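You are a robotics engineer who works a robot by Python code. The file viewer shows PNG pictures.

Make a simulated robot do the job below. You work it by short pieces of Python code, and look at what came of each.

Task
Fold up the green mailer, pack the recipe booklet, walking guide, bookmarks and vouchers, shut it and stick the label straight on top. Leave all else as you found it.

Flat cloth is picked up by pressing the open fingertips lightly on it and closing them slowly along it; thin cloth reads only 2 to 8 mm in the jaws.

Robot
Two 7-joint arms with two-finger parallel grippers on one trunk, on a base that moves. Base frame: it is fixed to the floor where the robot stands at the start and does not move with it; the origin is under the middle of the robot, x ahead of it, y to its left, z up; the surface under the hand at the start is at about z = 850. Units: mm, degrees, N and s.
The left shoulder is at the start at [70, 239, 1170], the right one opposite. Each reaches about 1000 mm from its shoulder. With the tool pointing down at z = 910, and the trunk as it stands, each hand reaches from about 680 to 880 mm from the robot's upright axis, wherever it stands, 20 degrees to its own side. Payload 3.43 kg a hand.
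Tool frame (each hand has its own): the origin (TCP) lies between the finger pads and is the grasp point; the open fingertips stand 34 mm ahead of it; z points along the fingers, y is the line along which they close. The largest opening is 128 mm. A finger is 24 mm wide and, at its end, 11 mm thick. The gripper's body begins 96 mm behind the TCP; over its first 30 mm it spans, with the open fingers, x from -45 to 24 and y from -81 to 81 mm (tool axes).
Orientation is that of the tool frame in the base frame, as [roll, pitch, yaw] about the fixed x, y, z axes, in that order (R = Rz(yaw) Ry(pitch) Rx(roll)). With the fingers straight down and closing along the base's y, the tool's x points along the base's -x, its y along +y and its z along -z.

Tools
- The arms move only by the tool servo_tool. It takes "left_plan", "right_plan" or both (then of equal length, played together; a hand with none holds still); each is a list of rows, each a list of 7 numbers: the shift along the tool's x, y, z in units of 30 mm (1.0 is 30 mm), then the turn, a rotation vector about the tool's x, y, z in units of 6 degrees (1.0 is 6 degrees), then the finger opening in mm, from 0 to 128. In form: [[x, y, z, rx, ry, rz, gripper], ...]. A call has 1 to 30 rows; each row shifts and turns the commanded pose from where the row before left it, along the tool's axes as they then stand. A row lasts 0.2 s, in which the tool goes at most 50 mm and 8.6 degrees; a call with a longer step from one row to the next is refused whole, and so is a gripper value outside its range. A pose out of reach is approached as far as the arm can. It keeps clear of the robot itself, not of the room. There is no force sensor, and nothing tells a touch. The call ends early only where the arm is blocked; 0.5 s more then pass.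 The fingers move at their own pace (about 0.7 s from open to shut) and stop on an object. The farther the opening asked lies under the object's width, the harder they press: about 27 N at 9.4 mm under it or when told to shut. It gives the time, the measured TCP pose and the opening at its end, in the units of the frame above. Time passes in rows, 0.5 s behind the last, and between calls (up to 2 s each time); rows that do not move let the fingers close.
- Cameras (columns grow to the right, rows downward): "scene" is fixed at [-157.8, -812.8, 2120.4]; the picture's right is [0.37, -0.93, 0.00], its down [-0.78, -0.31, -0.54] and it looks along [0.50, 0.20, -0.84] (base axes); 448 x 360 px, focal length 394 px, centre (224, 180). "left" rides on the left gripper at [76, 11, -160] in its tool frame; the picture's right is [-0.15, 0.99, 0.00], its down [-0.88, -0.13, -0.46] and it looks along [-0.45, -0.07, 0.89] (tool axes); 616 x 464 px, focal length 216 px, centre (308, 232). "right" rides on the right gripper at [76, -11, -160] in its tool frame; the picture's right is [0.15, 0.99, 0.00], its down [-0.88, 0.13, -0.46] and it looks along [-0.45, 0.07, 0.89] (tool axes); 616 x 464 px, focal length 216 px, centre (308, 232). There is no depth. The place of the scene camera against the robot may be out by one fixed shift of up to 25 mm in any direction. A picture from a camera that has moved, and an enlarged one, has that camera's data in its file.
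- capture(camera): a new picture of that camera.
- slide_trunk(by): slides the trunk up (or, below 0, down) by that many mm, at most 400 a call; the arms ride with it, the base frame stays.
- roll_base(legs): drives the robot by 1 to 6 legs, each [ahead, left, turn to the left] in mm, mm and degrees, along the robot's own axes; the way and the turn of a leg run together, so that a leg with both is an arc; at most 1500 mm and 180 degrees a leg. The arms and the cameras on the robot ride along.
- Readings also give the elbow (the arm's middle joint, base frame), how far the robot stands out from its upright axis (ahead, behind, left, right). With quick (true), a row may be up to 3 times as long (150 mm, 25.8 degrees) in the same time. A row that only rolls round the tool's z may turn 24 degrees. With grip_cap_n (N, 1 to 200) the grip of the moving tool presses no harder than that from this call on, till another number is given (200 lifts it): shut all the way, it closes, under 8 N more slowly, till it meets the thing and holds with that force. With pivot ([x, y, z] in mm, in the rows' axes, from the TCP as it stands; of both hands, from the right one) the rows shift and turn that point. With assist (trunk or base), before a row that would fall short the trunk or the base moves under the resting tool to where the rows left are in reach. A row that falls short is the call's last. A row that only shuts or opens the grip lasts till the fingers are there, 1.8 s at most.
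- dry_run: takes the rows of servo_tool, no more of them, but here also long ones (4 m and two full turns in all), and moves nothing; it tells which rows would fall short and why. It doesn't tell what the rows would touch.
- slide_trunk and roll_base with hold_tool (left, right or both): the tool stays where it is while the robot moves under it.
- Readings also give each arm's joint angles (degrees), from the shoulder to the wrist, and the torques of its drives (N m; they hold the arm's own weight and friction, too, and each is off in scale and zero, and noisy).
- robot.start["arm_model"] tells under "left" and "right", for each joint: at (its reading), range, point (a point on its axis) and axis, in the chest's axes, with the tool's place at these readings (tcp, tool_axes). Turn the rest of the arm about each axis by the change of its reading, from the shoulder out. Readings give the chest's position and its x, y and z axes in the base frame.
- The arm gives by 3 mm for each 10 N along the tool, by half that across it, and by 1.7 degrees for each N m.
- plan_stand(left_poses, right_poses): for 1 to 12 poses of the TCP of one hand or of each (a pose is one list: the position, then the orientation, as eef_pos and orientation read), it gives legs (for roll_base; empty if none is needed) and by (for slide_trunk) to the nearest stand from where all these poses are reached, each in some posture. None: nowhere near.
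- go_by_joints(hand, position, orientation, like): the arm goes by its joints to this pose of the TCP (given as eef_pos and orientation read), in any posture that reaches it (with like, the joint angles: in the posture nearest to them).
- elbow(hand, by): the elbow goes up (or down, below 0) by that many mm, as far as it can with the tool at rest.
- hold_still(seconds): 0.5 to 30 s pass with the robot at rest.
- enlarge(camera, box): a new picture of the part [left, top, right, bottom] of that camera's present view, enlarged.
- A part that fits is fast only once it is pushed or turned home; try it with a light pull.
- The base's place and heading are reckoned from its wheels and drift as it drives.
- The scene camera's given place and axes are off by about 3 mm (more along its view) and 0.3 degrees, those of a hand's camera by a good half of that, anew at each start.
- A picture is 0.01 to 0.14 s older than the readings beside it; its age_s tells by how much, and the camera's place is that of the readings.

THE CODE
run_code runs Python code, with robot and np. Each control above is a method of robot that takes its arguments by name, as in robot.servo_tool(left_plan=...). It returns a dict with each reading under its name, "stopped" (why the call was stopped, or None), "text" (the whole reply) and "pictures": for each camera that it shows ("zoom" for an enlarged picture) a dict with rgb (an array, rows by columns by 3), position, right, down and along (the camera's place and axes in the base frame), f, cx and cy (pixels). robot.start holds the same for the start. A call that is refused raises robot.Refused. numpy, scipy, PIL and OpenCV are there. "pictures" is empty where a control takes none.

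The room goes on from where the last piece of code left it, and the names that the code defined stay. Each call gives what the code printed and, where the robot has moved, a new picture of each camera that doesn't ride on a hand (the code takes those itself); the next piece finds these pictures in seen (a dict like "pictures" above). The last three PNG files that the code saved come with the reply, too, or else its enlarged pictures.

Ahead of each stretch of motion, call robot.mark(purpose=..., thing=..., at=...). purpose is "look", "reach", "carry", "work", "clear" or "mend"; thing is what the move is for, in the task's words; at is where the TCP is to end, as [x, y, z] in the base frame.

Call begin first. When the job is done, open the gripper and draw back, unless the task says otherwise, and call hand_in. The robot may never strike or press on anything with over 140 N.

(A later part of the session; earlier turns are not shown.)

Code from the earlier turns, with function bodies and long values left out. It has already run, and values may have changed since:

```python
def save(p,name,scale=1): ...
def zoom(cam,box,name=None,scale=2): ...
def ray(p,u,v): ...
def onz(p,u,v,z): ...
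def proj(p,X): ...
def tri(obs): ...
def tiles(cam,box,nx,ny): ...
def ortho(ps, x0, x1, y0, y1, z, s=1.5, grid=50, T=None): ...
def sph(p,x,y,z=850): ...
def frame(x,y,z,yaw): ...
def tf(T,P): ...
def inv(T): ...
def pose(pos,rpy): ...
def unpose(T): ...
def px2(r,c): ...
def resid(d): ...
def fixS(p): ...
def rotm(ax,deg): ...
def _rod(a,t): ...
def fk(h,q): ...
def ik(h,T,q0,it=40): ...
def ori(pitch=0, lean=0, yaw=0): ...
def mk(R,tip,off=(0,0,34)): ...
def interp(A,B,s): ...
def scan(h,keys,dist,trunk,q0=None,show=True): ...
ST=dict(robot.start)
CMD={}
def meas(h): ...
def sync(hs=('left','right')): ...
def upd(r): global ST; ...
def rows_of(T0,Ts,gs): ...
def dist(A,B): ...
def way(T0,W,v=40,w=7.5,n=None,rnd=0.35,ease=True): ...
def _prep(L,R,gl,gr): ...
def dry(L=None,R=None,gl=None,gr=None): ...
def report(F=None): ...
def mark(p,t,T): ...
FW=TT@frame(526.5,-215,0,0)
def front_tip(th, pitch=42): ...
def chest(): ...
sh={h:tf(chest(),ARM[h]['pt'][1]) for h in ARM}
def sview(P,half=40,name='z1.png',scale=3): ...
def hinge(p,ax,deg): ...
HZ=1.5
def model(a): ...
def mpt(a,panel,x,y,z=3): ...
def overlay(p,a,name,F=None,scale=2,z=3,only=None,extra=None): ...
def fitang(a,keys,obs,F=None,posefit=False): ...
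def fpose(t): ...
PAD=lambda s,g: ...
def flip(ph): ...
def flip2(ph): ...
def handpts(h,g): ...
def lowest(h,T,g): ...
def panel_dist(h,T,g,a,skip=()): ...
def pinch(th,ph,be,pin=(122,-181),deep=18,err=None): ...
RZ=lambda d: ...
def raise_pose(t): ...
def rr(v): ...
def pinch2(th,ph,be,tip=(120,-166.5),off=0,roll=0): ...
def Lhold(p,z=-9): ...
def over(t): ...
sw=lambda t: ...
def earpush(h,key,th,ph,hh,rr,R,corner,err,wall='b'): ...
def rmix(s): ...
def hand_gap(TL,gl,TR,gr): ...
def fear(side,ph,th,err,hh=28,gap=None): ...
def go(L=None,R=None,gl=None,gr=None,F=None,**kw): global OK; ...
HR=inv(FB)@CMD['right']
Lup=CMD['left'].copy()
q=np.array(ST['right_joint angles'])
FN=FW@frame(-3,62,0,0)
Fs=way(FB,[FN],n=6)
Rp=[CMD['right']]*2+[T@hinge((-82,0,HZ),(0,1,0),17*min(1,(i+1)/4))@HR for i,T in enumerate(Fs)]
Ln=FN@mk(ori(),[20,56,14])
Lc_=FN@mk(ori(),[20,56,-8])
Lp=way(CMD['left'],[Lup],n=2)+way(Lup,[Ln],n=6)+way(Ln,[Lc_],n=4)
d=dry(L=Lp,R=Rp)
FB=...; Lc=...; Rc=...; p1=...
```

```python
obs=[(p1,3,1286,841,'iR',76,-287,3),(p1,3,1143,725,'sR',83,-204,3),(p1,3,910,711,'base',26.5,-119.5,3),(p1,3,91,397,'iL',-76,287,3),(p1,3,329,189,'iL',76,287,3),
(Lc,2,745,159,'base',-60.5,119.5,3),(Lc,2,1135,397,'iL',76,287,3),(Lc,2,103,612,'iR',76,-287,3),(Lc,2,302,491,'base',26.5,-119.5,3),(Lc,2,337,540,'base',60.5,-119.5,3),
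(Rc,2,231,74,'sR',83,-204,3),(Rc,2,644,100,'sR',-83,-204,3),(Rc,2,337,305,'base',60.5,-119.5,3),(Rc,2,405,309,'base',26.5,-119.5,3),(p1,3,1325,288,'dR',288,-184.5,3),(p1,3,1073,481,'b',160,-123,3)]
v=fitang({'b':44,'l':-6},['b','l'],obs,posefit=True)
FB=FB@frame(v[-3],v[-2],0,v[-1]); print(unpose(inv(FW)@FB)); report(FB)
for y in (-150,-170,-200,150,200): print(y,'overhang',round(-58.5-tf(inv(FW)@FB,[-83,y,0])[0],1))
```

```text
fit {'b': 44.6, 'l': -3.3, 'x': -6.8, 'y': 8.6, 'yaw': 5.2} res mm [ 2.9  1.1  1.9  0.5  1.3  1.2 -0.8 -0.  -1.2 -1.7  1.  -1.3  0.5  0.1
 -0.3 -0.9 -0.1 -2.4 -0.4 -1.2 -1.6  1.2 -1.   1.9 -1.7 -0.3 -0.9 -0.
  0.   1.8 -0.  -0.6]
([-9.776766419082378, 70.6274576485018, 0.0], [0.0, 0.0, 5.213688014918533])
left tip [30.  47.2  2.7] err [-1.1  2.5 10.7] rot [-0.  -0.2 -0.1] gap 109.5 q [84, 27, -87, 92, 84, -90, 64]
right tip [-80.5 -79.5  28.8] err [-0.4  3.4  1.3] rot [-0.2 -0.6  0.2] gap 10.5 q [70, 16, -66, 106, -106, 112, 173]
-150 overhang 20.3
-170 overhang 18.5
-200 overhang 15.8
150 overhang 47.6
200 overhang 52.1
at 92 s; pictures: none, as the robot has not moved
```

```python
def sidelift(side,ps,R,xt,rt,err,g=0,xf=-83):
    "closed fingers under the side wall's front edge; touch the outer face at wall angle ps"
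    s=1 if side=='L' else -1; t=np.radians(ps); e=np.array([0,s*np.cos(t),np.sin(t)]); o=np.array([0,s*np.sin(t),-np.cos(t)])
    pts=np.array([(x,y*(g/2+(11 if z>-8 else 17)),z) for x in(-12,12) for y in(-1,1) for z in np.arange(34,-40,-1.)])
    W=(pts-[0,0,34])@R.T; k=np.argmax(W[:,0]); W[:,0]+=xt-W[k,0]; x0=xt-((pts[k]-[0,0,34])@R.T)[0]
    m=W[:,0]>xf; off=1.5-(W[m]@o).min()
    tip=np.array([x0,s*126,1.5])+rt*e+off*o
    return FB@mk(R,tip-err)
eR=np.array([-1.0,2.0,1.5])
SL=[(-12,46,0,-73,52),(0,46,0,-73,52),(9,46,0,-73,51),(19,46,-1,-72,49),(30,45,-3,-69,47),(42,43,-6,-64,47),(54,40,-8,-60,47),(66,37,-10,-58,48),(77,34,-12,-57,50),(86,32,-13,-57,52),(92,32,-13,-57,53)]
lift=[sidelift('R',p,ori(pi,ln)@RZ(180)[:3,:3],xt,rt,eR) for p,pi,ln,xt,rt in SL]
A={'f':73,'b':44,'beR':86,'feR':88,'l':-4}
for T,s_ in zip(lift,SL):
    Q=tf(inv(FW)@T,handpts('right',0)['fing']); dt=min(np.hypot(max(0,-58.5-q[0]),max(0,q[2])) for q in Q)
    print(s_[0],tf(inv(FB)@T,[0,0,34]).round(),'table',round(dt),panel_dist('right',T,0,dict(A,sR=s_[0])),hand_gap(CMD['left'],110,T,0))
rel=[fear('R',165,80,eR)[0],fear('R',135,76,eR,hh=40,gap=50)[0],fear('R',105,74,eR,hh=66,gap=50)[0]]
w1=FB@mk(ori(20,0,105),[-75,-150,105]); w2=FB@mk(ori(35,0,160),[-112,-185,60]); w3=lift[0].copy(); w3[:3,3]+=FB[:3,:3]@[-22,0,2]
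app=way(CMD['right'],rel+[w1,w2,w3,lift[0]],v=32,w=8,rnd=0.4)
gs=list(np.interp(range(len(app)),[0,1,3,6,10],[22,35,50,50,0]))
for T,g in zip(app,gs): print(tf(inv(FB)@T,[0,0,34]).round(),round(g),panel_dist('right',T,g,A),int(np.linalg.norm(tf(T,[0,0,-236])-sh['right'])))
d=dry(R=app+lift[1:],gr=gs)
```

```text
-12 [ -80. -174.  -31.] table 6 {'fing-sR': 6} 171
0 [ -80. -180.  -19.] table 6 {'fing-sR': 8} 174
9 [ -80. -182.  -12.] table 6 {'fing-sR': 6} 173
19 [ -79. -182.   -6.] table 5 {'fing-sR': 5} 172
30 [ -76. -182.    1.] table 9 {'fing-sR': 2} 169
42 [ -72. -182.   10.] table 14 {'fing-sR': 5} 167
54 [ -68. -178.   22.] table 17 {'fing-sR': 5, 'fing-stR': 9} 161
66 [ -67. -167.   35.] table 29 {'fing-sR': 5, 'fing-stR': 4, 'fing-iR': 5} 151
77 [ -66. -158.   44.] table 38 {'fing-sR': 10, 'fing-stR': 7, 'fing-iR': 4} 144
86 [ -66. -145.   51.] table 45 {'fing-feR': 11, 'fing-sR': 6, 'fing-stR': 9, 'fing-iR': 5} 132
92 [ -66. -140.   53.] table 47 {'fing-feR': 6, 'fing-sR': 5, 'fing-iR': 10} 128
[-80. -84.  28.] 22 {'fing-f': 1} 501
[-80. -91.  33.] 35 {'fing-f': 2} 470
[ -78. -113.   55.] 42 {'fing-f': 1, 'fing-feR': 0} 448
[ -77. -132.   79.] 50 {'fing-f': 1, 'fing-feR': 1} 434
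[ -76. -144.   95.] 50 {} 424
[ -78. -152.   99.] 50 {} 412
[ -83. -158.   95.] 50 {} 398
[ -88. -163.   89.] 38 {} 384
[ -93. -168.   83.] 25 {} 369
[ -98. -173.   77.] 12 {} 354
[-102. -177.   70.] 0 {} 340
[-106. -180.   60.] 0 {} 328
[-109. -182.   47.] 0 {} 318
[-108. -181.   23.] 0 {} 315
[-105. -177.   -7.] 0 {} 321
[ -93. -174.  -30.] 0 {} 338
[ -80. -174.  -31.] 0 {'fing-sR': 10} 349
DRY 27 every row is in reach
at 92 s; pictures: scene
```

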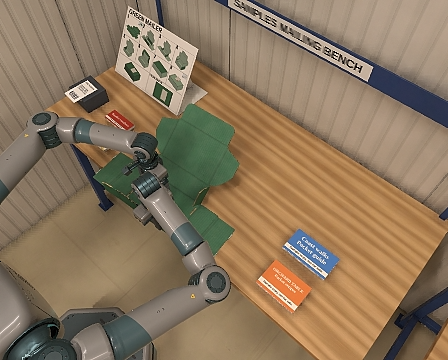

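```python
gs[2]=48; gs[3]=56; gs[4]=56
mark('reach','green mailer right side wall',app[-1])
r=go(R=app,gr=gs)
p1=sview(tf(FB,[-30,-100,30]),60,None); overlay(p1,A,'z1.png',scale=3);
Rc=robot.capture(camera='right')['pictures']['right']; overlay(Rc,A,'R.png');
```

```text
left tip [30.2 47.1  2.6] err [-0.9  2.4 10.6] rot [-0.  -0.1 -0. ] gap 109.6 q [84, 28, -88, 92, 85, -90, 64]
right tip [ -80.3 -174.4  -31. ] err [0.2 0.3 0.5] rot [-0.4  0.2 -0.2] gap 0.0 q [78, 34, -109, 138, -160, 93, 105]
at 96 s; pictures: scene, z1.png, R.png
```

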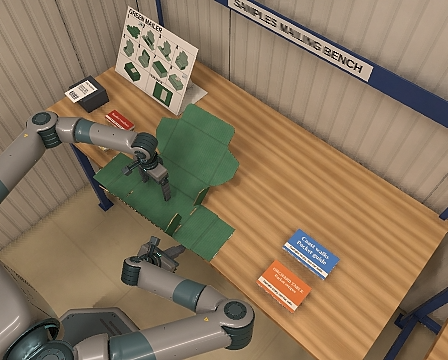

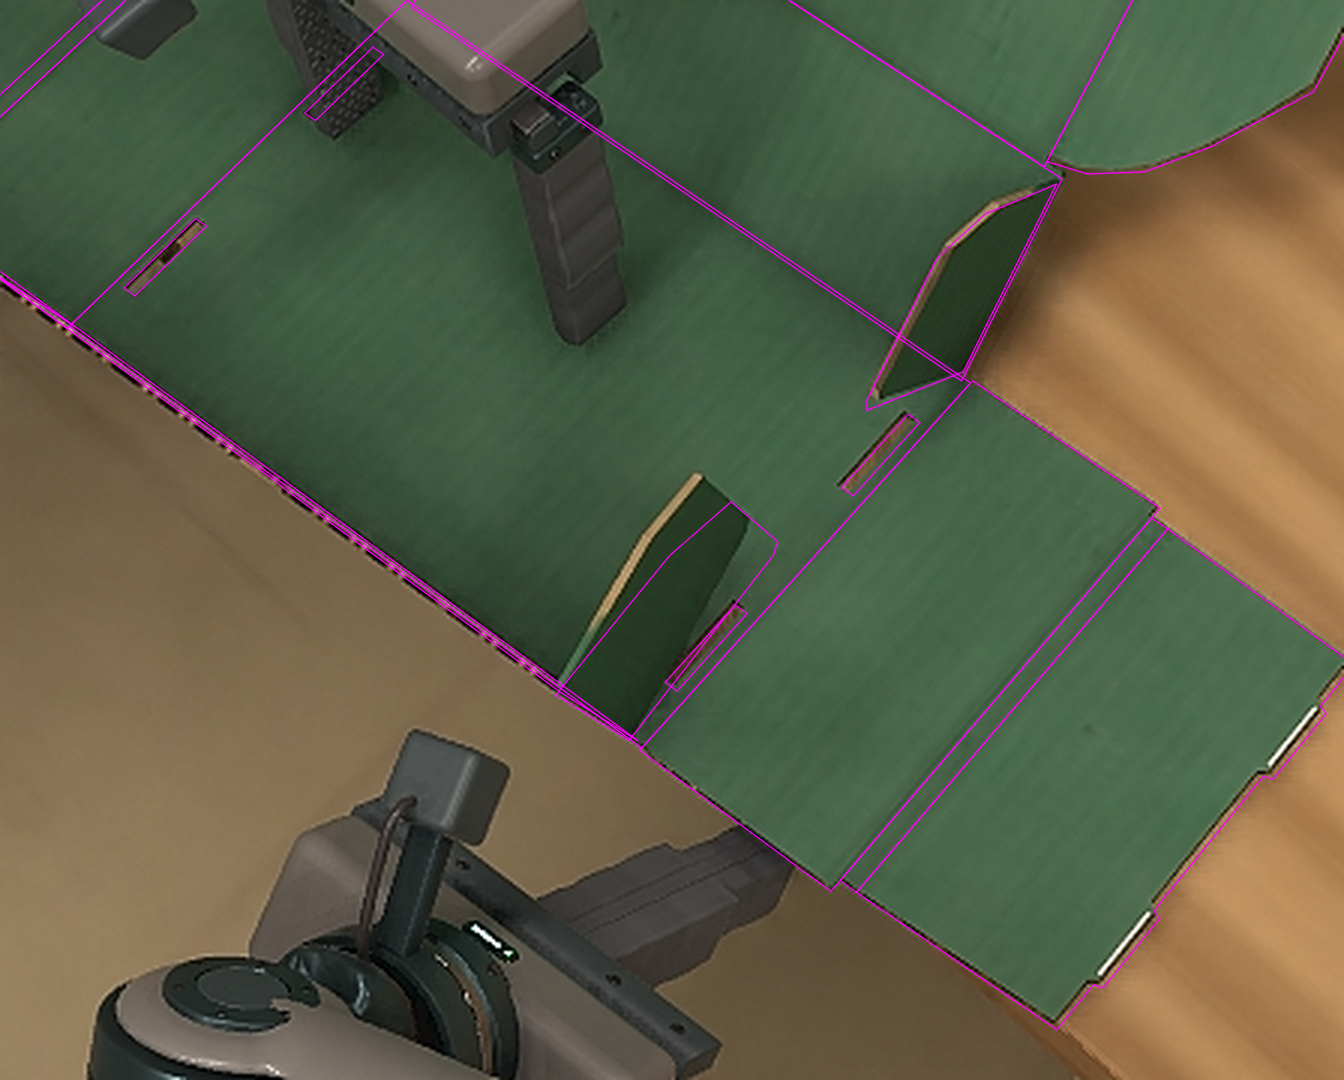

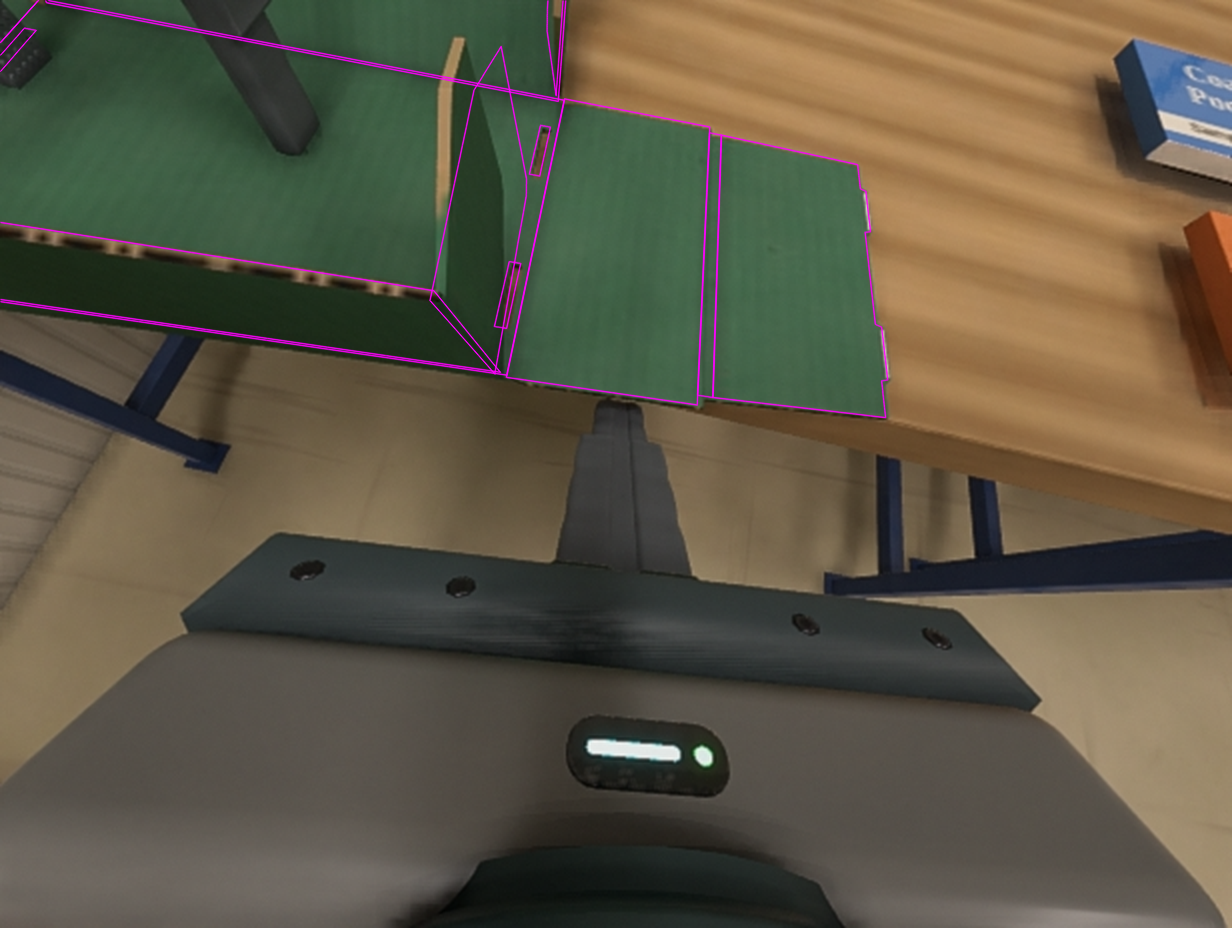

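```python
mark('work','green mailer right side wall',lift[-1])
r=go(R=lift[1:]+[lift[-1]])
A={'f':73,'b':44,'beR':90,'feR':100,'l':-4,'sR':90}
p1=sview(tf(FB,[0,-80,70]),60,None); overlay(p1,A,'z1.png',scale=3);
Rc=robot.capture(camera='right')['pictures']['right']; overlay(Rc,A,'R.png');
Lc=robot.capture(camera='left')['pictures']['left']; overlay(Lc,A,'L.png');
```

```text
left tip [30.6 45.8  3.3] err [-0.6  1.1 11.3] rot [-0.  -0.4  0.4] gap 109.5 q [85, 27, -88, 92, 85, -90, 65]
right tip [ -68.2 -142.    51.1] err [-2.  -1.7 -2.2] rot [-0.6  0.3 -0.4] gap 0.0 q [89, 38, -96, 134, -128, 77, 100]
at 98 s; pictures: scene, z1.png, R.png, L.png
```

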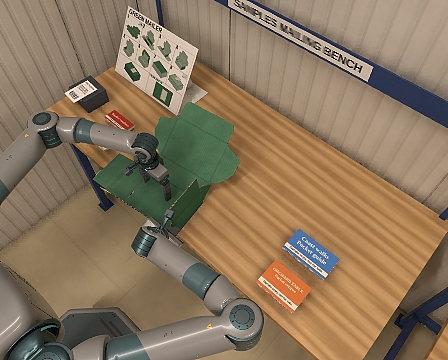

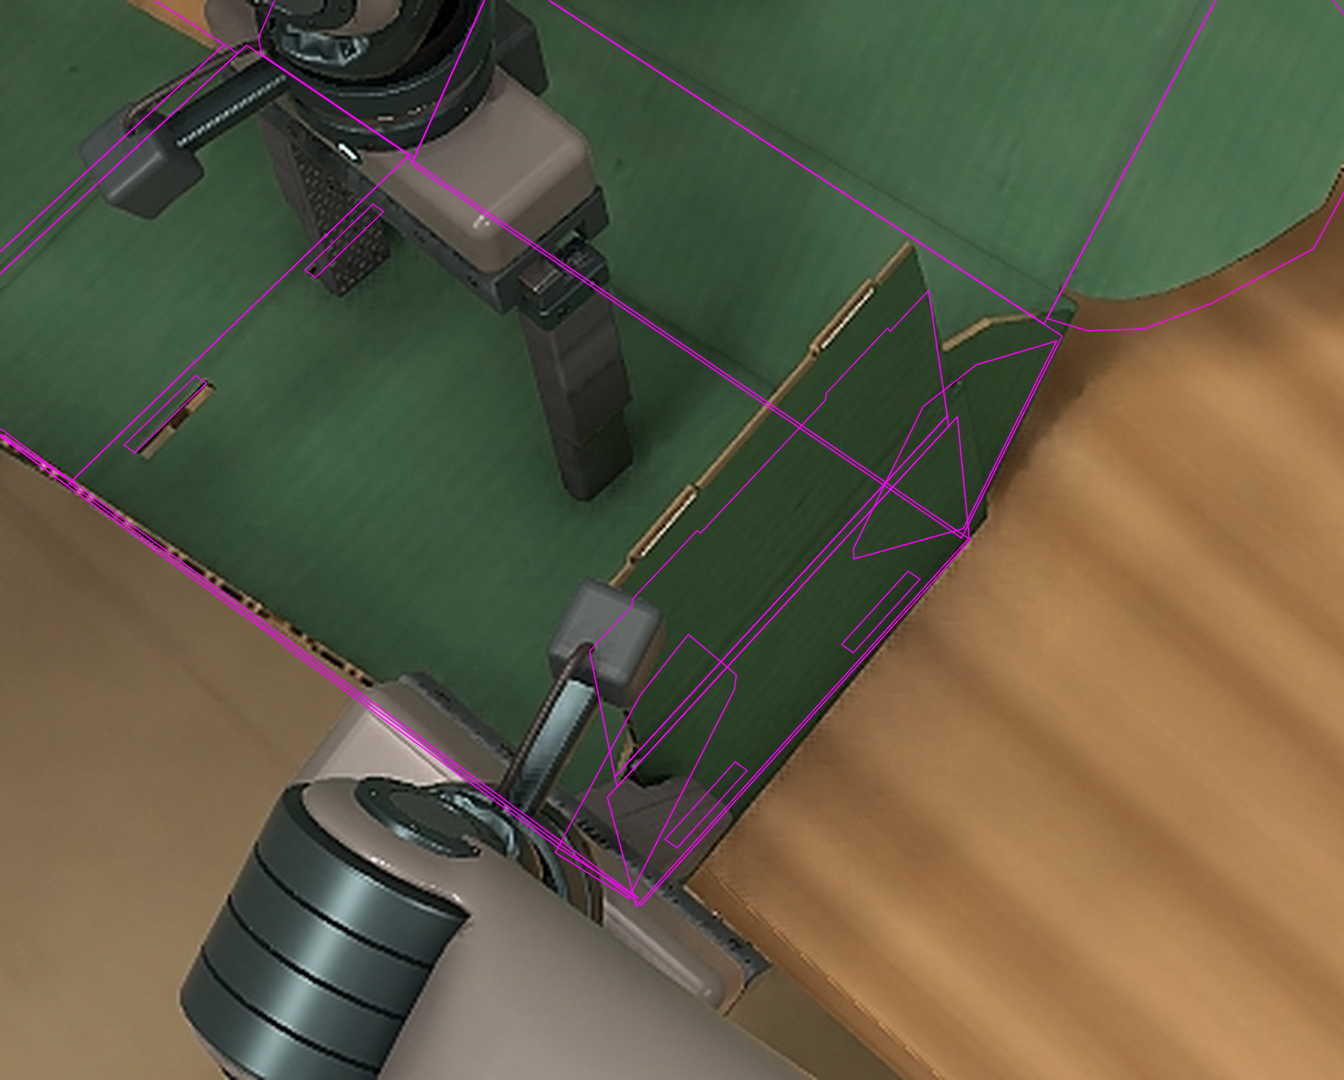

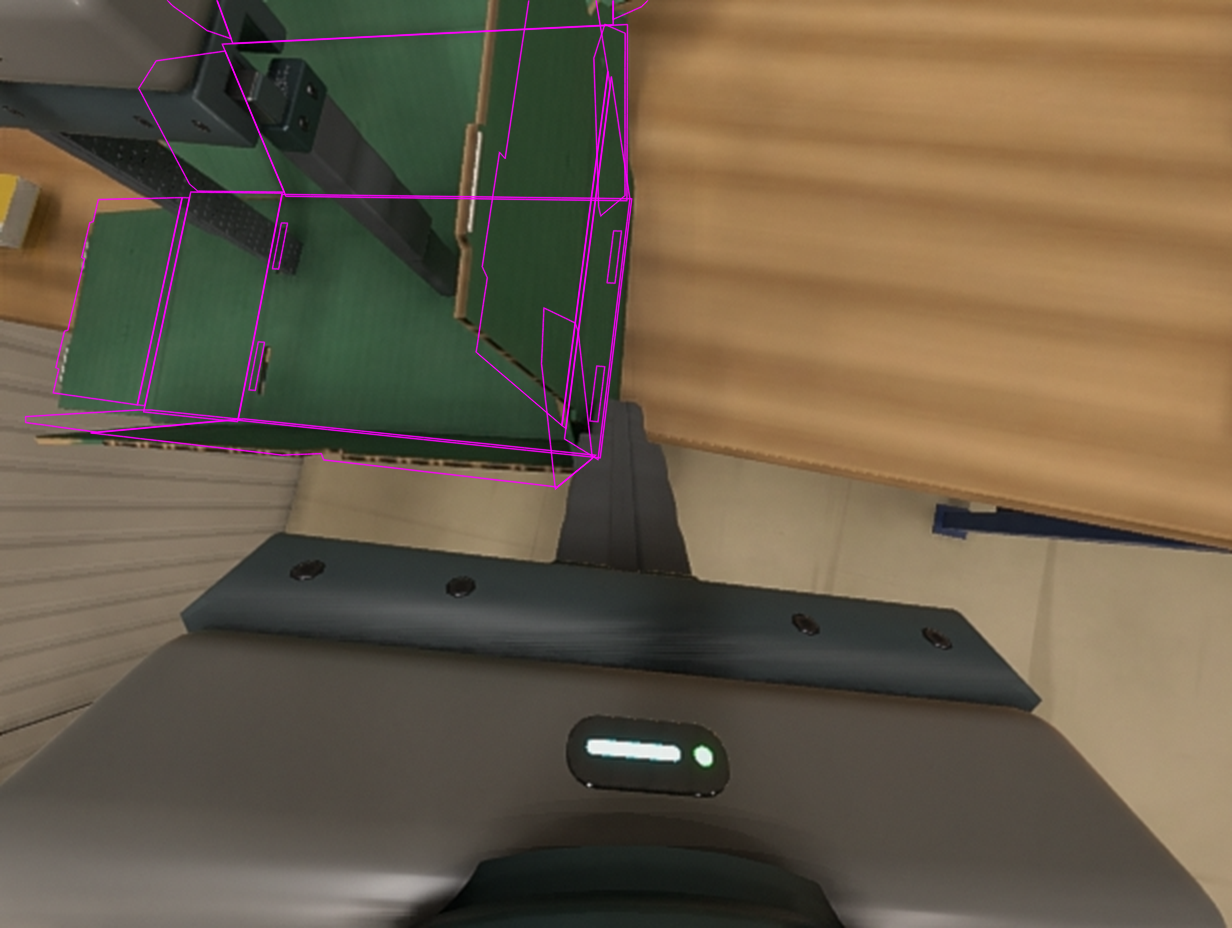

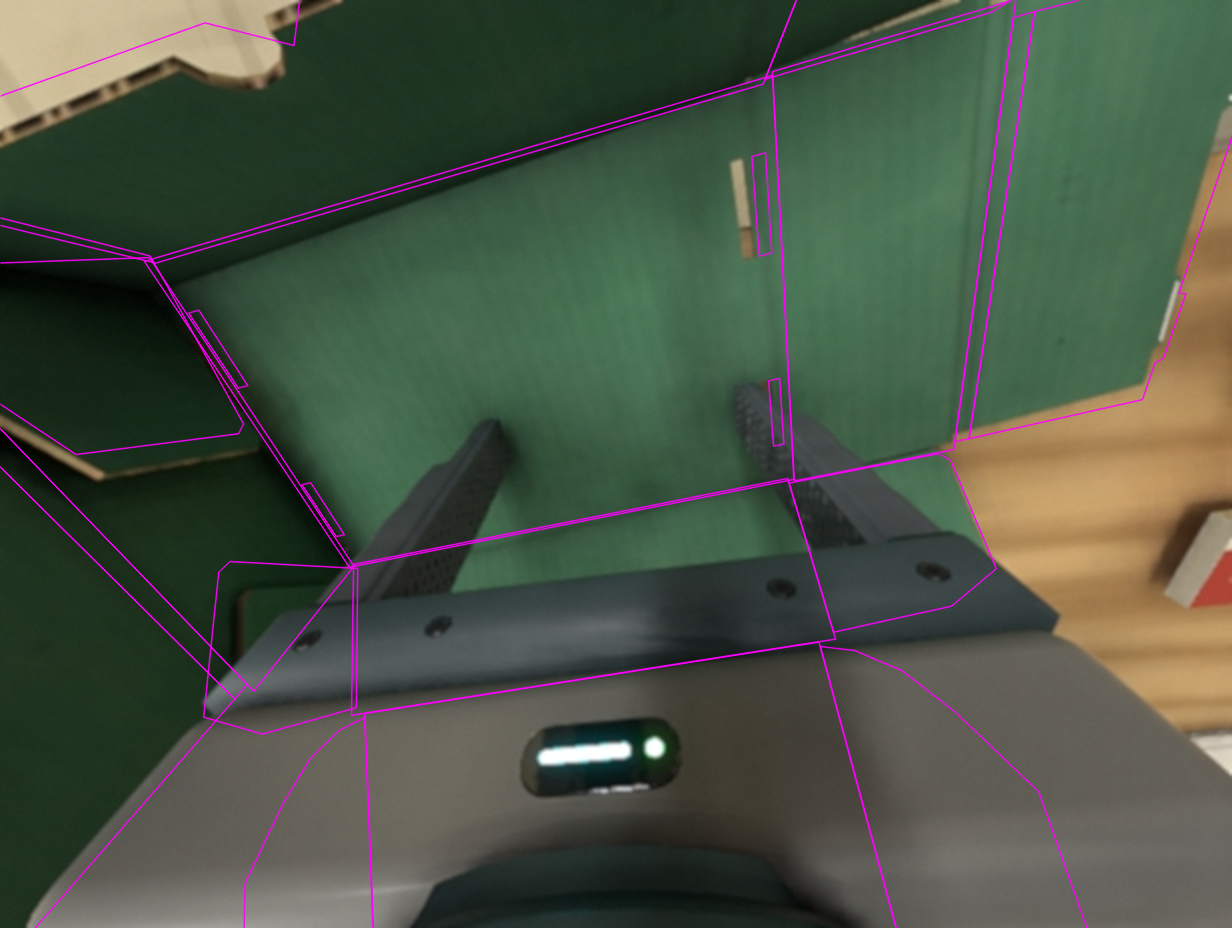

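```python
back=[lift[9],lift[7],lift[5],lift[4]]
o1=lift[4].copy(); o1[:3,3]+=FB[:3,:3]@[-28,0,14]
o2=FB@mk(ori(15,-4,225),[-95,-150,125]); o3=FB@mk(ori(0,-8,270),[0,-72,115])
Rp=way(CMD['right'],back[1:]+[o1,o2,o3],v=34,w=8,rnd=0.4)
n=len(Rp); gs=list(np.interp(range(n),[0,n-6,n-2],[0,0,96]))
l1=FB@mk(ori(0,5),[30,65,110]); l2=FB@mk(ori(0,40),[105,232,95])
Lp=[CMD['left']]*5+way(CMD['left'],[l1,l2],n=n-5,rnd=0.6); gl=list(np.interp(range(n),[0,8,n-2],[110,110,0]))
A={'f':73,'b':44,'beR':86,'feR':98,'l':-4,'sR':45,'beL':-10,'feL':-4}
for a_,b_,g1,g2 in zip(Lp,Rp,gl,gs): print(tf(inv(FB)@b_,[0,0,34]).round(),panel_dist('right',b_,g2,A),int(np.linalg.norm(tf(b_,[0,0,-236])-sh['right'])),panel_dist('left',a_,g1,A,('base',)),hand_gap(a_,g1,b_,g2))
d=dry(L=Lp,R=Rp,gl=gl,gr=gs)
```

```text
[ -66. -155.   43.] {'fing-sR': 2} 361 {} 141
[ -70. -176.   20.] {'fing-sR': 2, 'fing-stR': 10, 'fing-iR': 11} 345 {} 160
[ -84. -182.    5.] {} 329 {} 172
[-103. -179.   23.] {} 309 {} 179
[-102. -174.   39.] {'fing-sR': 10} 316 {} 174
[-100. -168.   54.] {'fing-sR': 10} 329 {} 171
[ -99. -164.   70.] {} 345 {} 171
[ -98. -159.   86.] {} 365 {} 161
[ -94. -154.  100.] {} 388 {} 157
[ -88. -147.  110.] {} 413 {} 168
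[ -79. -138.  118.] {} 440 {} 186
[ -67. -127.  121.] {} 467 {} 204
[ -53. -115.  120.] {} 495 {} 222
[ -37. -102.  119.] {} 523 {} 236
[-22. -89. 117.] {} 552 {} 252
[ -6. -77. 116.] {} 582 {} 270
[ -0. -72. 115.] {} 594 {} 277
DRY 17 right hand would fall short: row 4 (row 4: joint 4 at its end (1 is at the shoulder); short by 5.0 mm and 1.0 degrees; another posture of the arm reaches the last pose; with assist the robot looks for a place from which the rows are in reach)
at 98 s; pictures: scene
```

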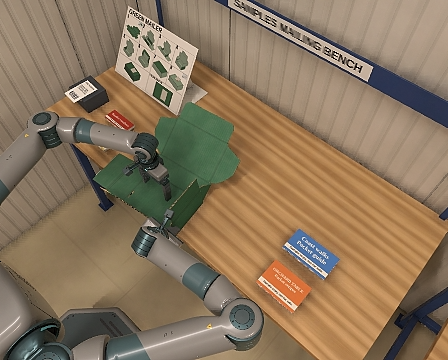

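```python
o1=FB@mk(ori(28,-4,185),[-108,-182,22])
Rp=way(CMD['right'],back[1:3]+[o1,o2,o3],v=34,w=8,rnd=0.3)
n=len(Rp); gs=list(np.interp(range(n),[0,n-6,n-2],[0,0,96]))
Lp=[CMD['left']]*4+way(CMD['left'],[l1,l2],n=n-4,rnd=0.6); gl=list(np.interp(range(n),[0,7,n-2],[110,110,0]))
for a_,b_,g1,g2 in zip(Lp,Rp,gl,gs): print(tf(inv(FB)@b_,[0,0,34]).round(),panel_dist('right',b_,g2,A),int(np.linalg.norm(tf(b_,[0,0,-236])-sh['right'])),panel_dist('left',a_,g1,A,('base',)),hand_gap(a_,g1,b_,g2))
d=dry(L=Lp,R=Rp,gl=gl,gr=gs)
if 'every row' in d['text']:
    mark('reach','green mailer',Rp[-1])
    r=go(L=Lp,R=Rp,gl=gl,gr=gs)
    p1=sview(tf(FB,[20,0,60]),80,None); overlay(p1,A,'z1.png',scale=3);
    Rc=robot.capture(camera='right')['pictures']['right']; overlay(Rc,A,'R.png');
    Lc=robot.capture(camera='left')['pictures']['left']; overlay(Lc,A,'L.png');
```

```text
[ -66. -155.   43.] {'fing-sR': 3} 361 {} 141
[ -70. -177.   19.] {'fing-sR': 1, 'fing-stR': 10, 'fing-iR': 11} 344 {} 161
[ -87. -182.   15.] {'fing-sR': 10} 341 {} 173
[-104. -181.   22.] {} 346 {} 180
[-106. -176.   39.] {} 356 {} 170
[-103. -170.   59.] {'fing-sR': 12} 368 {} 158
[-101. -164.   78.] {} 381 {} 149
[ -98. -158.   97.] {} 397 {} 152
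[ -93. -151.  112.] {} 416 {} 168
[ -83. -141.  120.] {} 438 {} 187
[ -70. -129.  122.] {} 464 {} 206
[ -54. -115.  121.] {} 493 {} 223
[ -38. -102.  119.] {} 522 {} 237
[-22. -90. 117.] {} 551 {} 253
[ -6. -77. 116.] {} 582 {} 270
[ -0. -72. 115.] {} 594 {} 277
DRY 16 every row is in reach
left tip [100.8 233.   98.1] err [-4.2  1.   3.1] rot [-0.  -0.1 -0.3] gap 0.1 q [76, 52, -66, 74, 114, -82, 25]
right tip [ -0.8 -67.9 114.6] err [-0.5  4.2 -0.4] rot [-0.2  0.4  0.1] gap 95.5 q [99, 18, -93, 90, -78, 83, -25]
at 103 s; pictures: scene, z1.png, R.png, L.png
```

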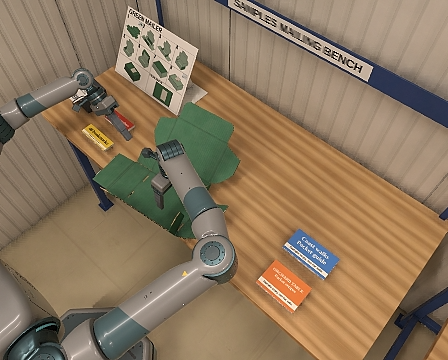

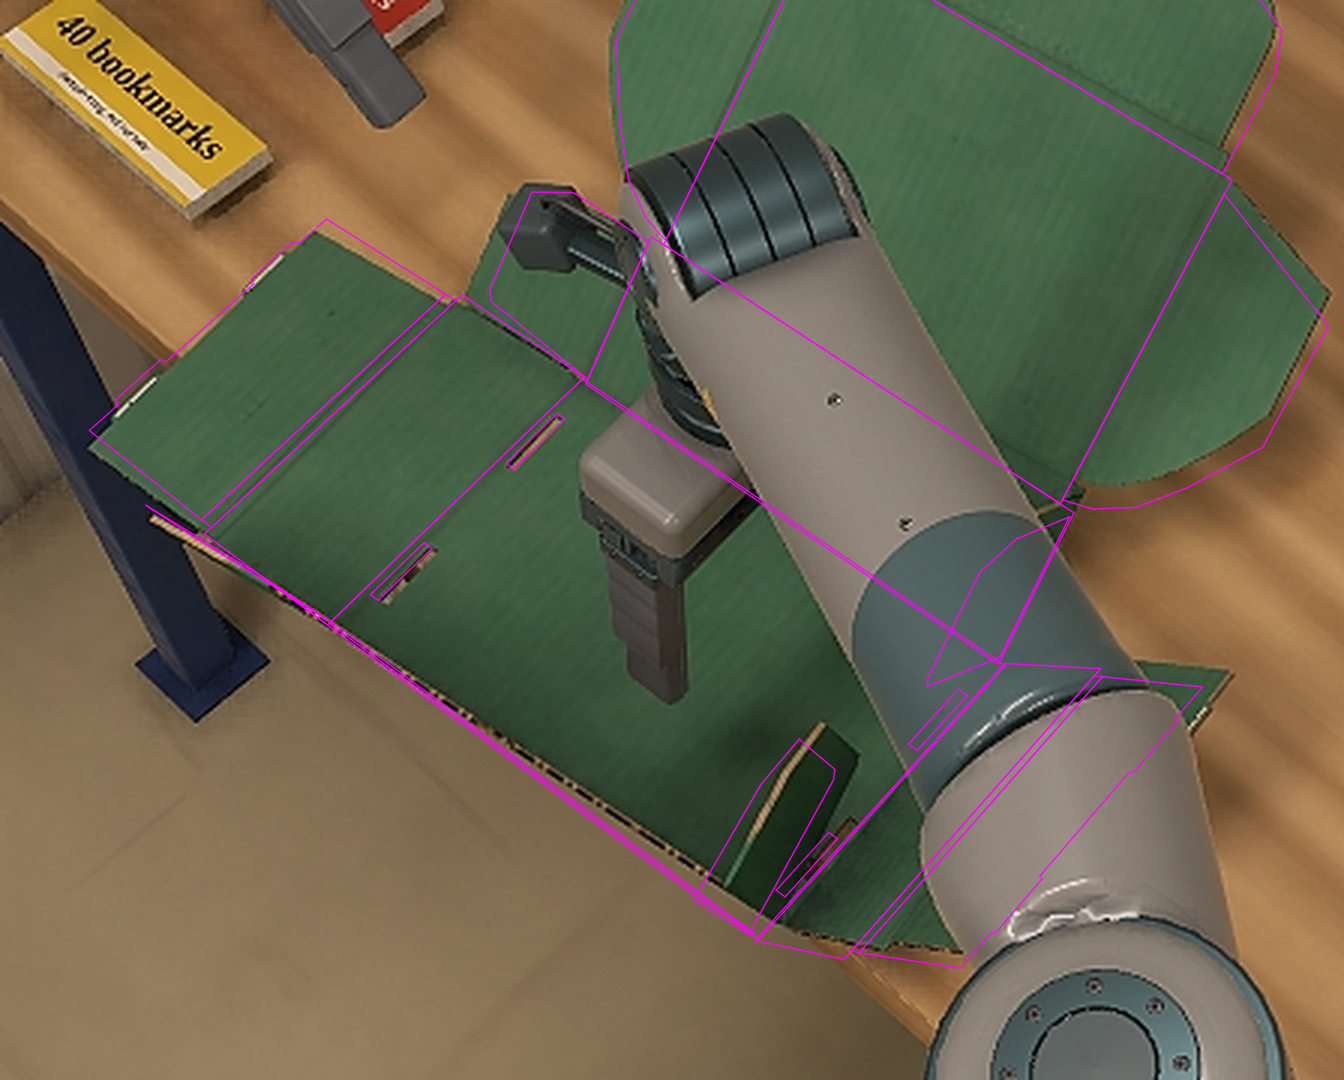

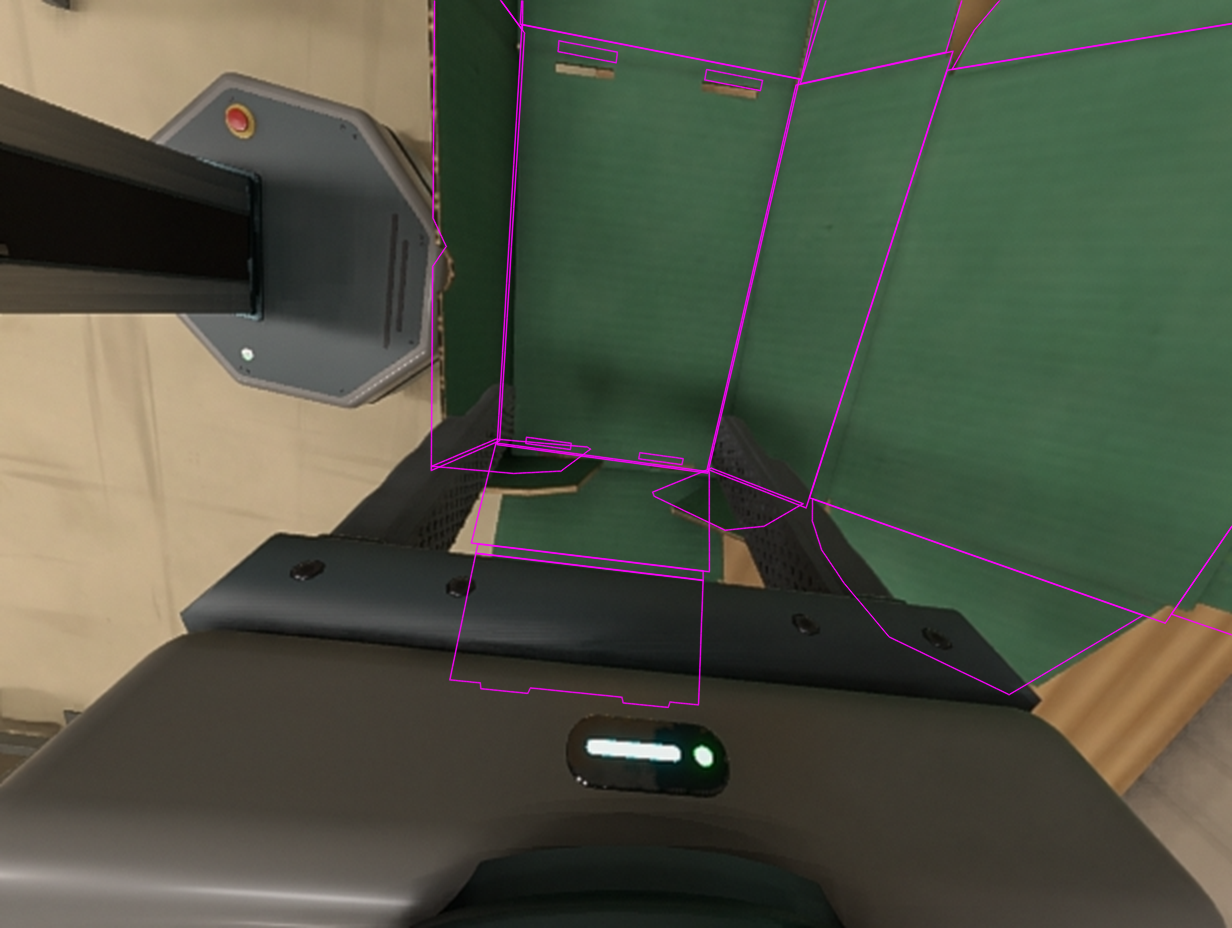

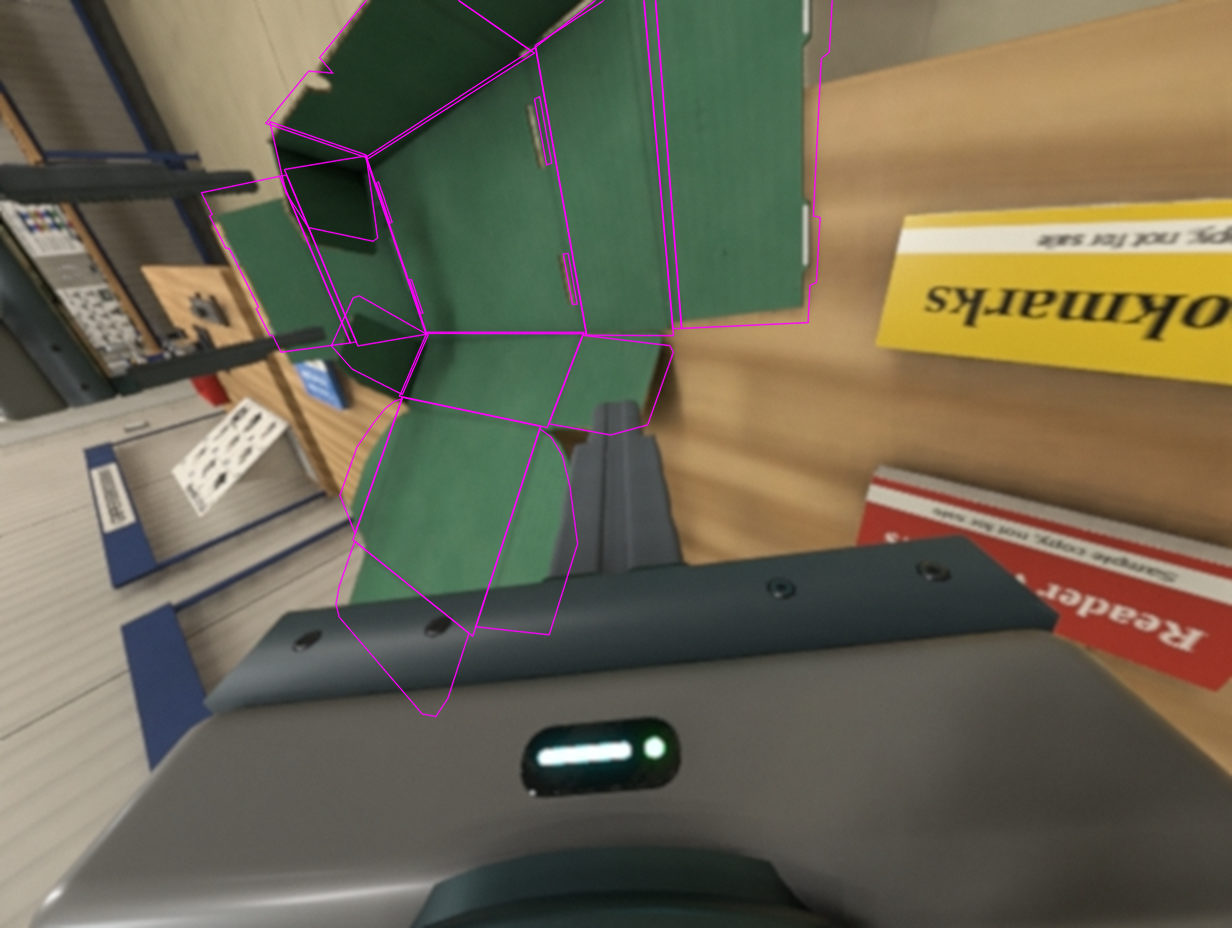

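```python
print(SL)
p1=sview(tf(FB,[100,0,40]),half=75,name='z1.png',scale=3)
Lc=robot.capture(camera='left')['pictures']['left']; Rc=robot.capture(camera='right')['pictures']['right']
save(Lc,'Lc.png',2); save(Rc,'Rc.png',2)
```

```text
[(-12, 46, 0, -73, 52), (0, 46, 0, -73, 52), (9, 46, 0, -73, 51), (19, 46, -1, -72, 49), (30, 45, -3, -69, 47), (42, 43, -6, -64, 47), (54, 40, -8, -60, 47), (66, 37, -10, -58, 48), (77, 34, -12, -57, 50), (86, 32, -13, -57, 52), (92, 32, -13, -57, 53)]
at 103 s; pictures: z1.png, Lc.png, Rc.png
```

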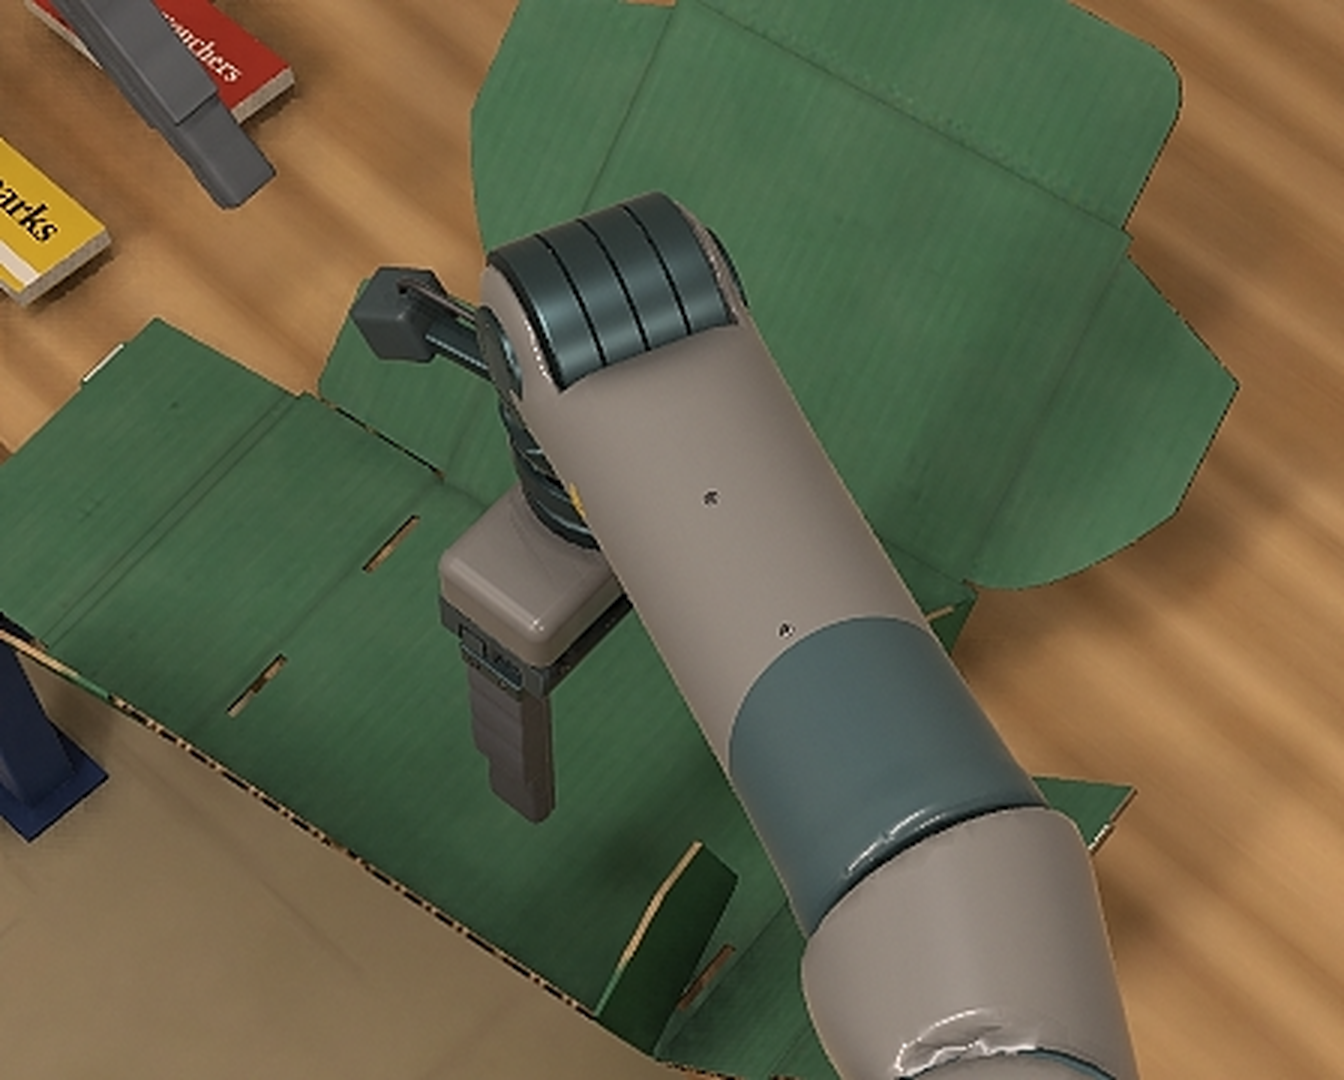

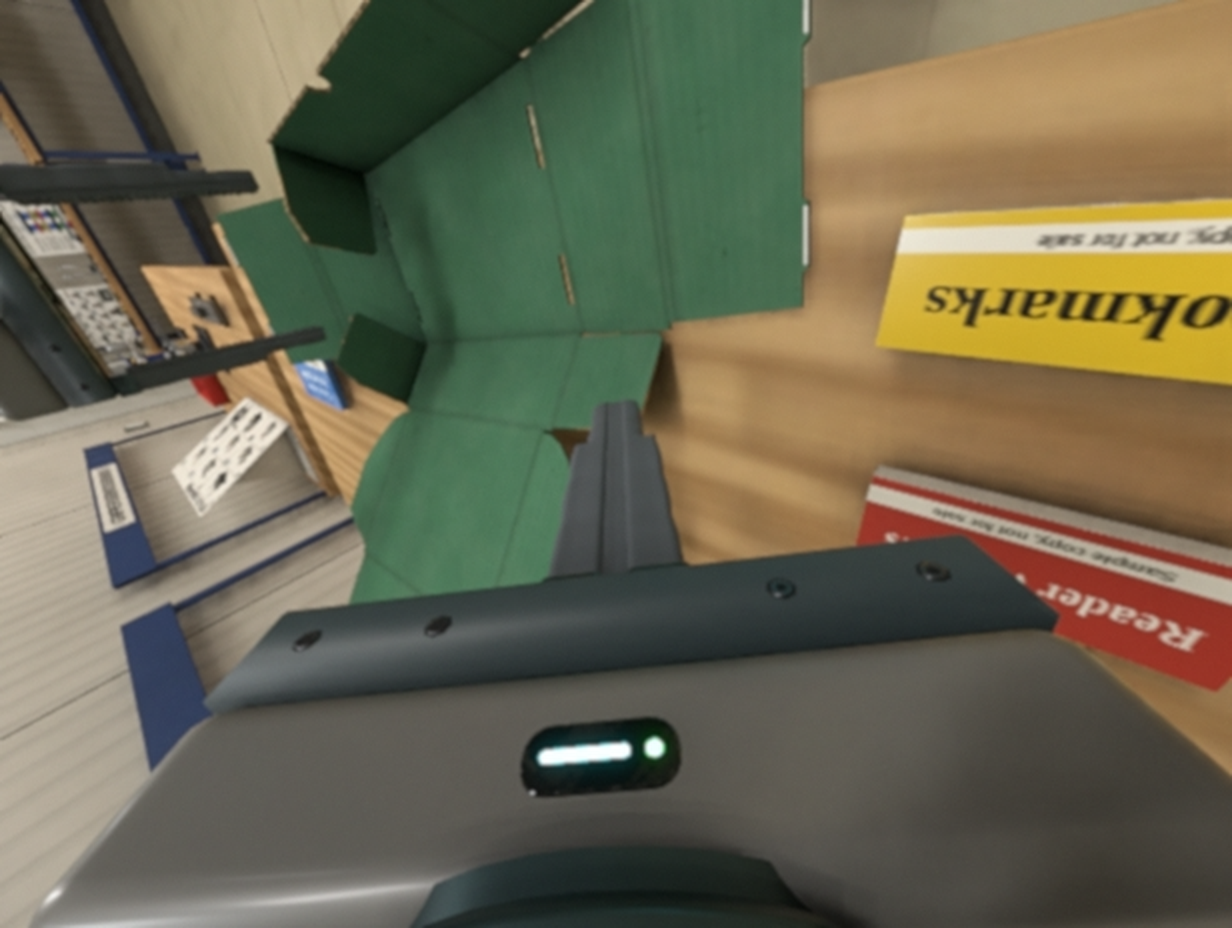

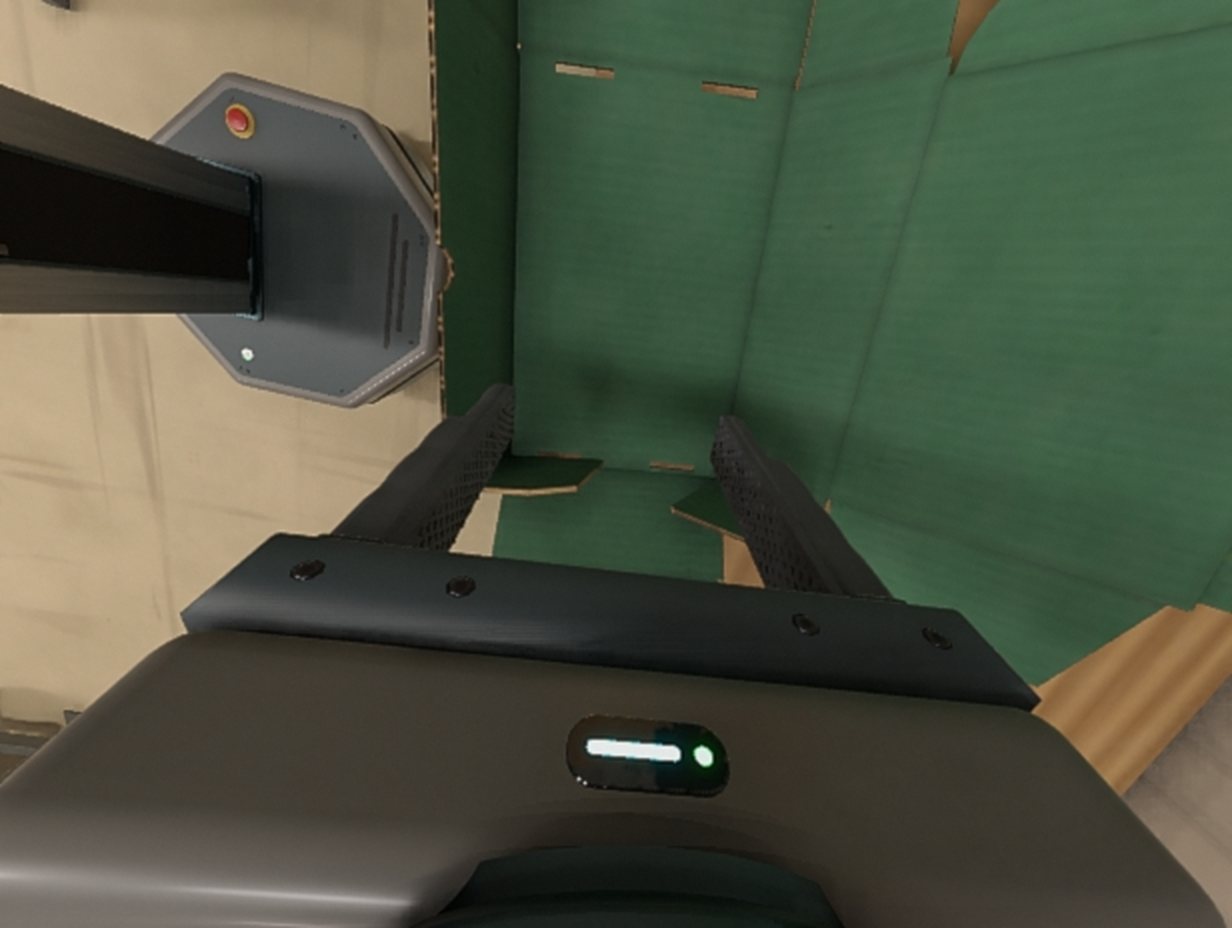

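```python
A_={'f':73,'b':44,'l':-4,'feR':98,'beR':86,'sR':43,'feL':-4}
obs=[(p1,3,157,319,'iL',76,287,3),(p1,3,416,517,'base',60.5,119.5,3),(p1,3,367,571,'base',26.5,119.5,3),(p1,3,282,657,'base',-26.5,119.5,3),(p1,3,231,715,'base',-60.5,119.5,3),
(Lc,2,530,105,'base',-60.5,119.5,3),(Lc,2,543,167,'base',-26.5,119.5,3),(Lc,2,563,256,'base',26.5,119.5,3),(Lc,2,572,304,'base',60.5,119.5,3),(Lc,2,802,305,'iL',76,287,3),
(Rc,2,556,68,'base',-60.5,119.5,3),(Rc,2,614,74,'base',-26.5,119.5,3),(Rc,2,702,88,'base',26.5,119.5,3),(Rc,2,756,94,'base',60.5,119.5,3),(Rc,2,650,466,'base',26.5,-119.5,3),(Rc,2,694,468,'base',60.5,-119.5,3)]
v=fitang(A_,[],obs,posefit=True)
FBo=FB.copy(); FB=FB@frame(v[-3],v[-2],0,v[-1])
def fw(F):
    M=inv(FW)@F; return M[:2,3].round(1), round(np.degrees(np.arctan2(M[1,0],M[0,0])),1)
print(fw(FB))
overlay(p1,A_,'z1.png',FB,3); overlay(Lc,A_,'Lc.png',FB,2); overlay(Rc,A_,'Rc.png',FB,2); report(FB)
```

```text
fit {'x': 4.9, 'y': -5.7, 'yaw': 2.6} res mm [ 1.6  0.2  3.4  1.5  2.1  1.8  2.9  2.4  1.3  2.2 -1.1 -2.  -0.6 -0.8
 -1.4 -1.6 -0.1 -0.2  0.8  0.8  0.2 -2.2  0.2 -1.1  0.7 -2.3  2.  -1.4
  1.  -2.4  0.5 -0.9]
(array([-4.4, 65.4]), np.float64(7.8))
left tip [106.4 234.2  98.1] err [-4.1  1.2  3.1] rot [-0.  -0.1 -0.3] gap 0.1 q [76, 52, -66, 74, 114, -82, 25]
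right tip [ -8.4 -61.9 114.6] err [-0.4  4.2 -0.4] rot [-0.2  0.4  0.1] gap 95.5 q [99, 18, -93, 90, -78, 83, -25]
at 103 s; pictures: z1.png, Lc.png, Rc.png
```

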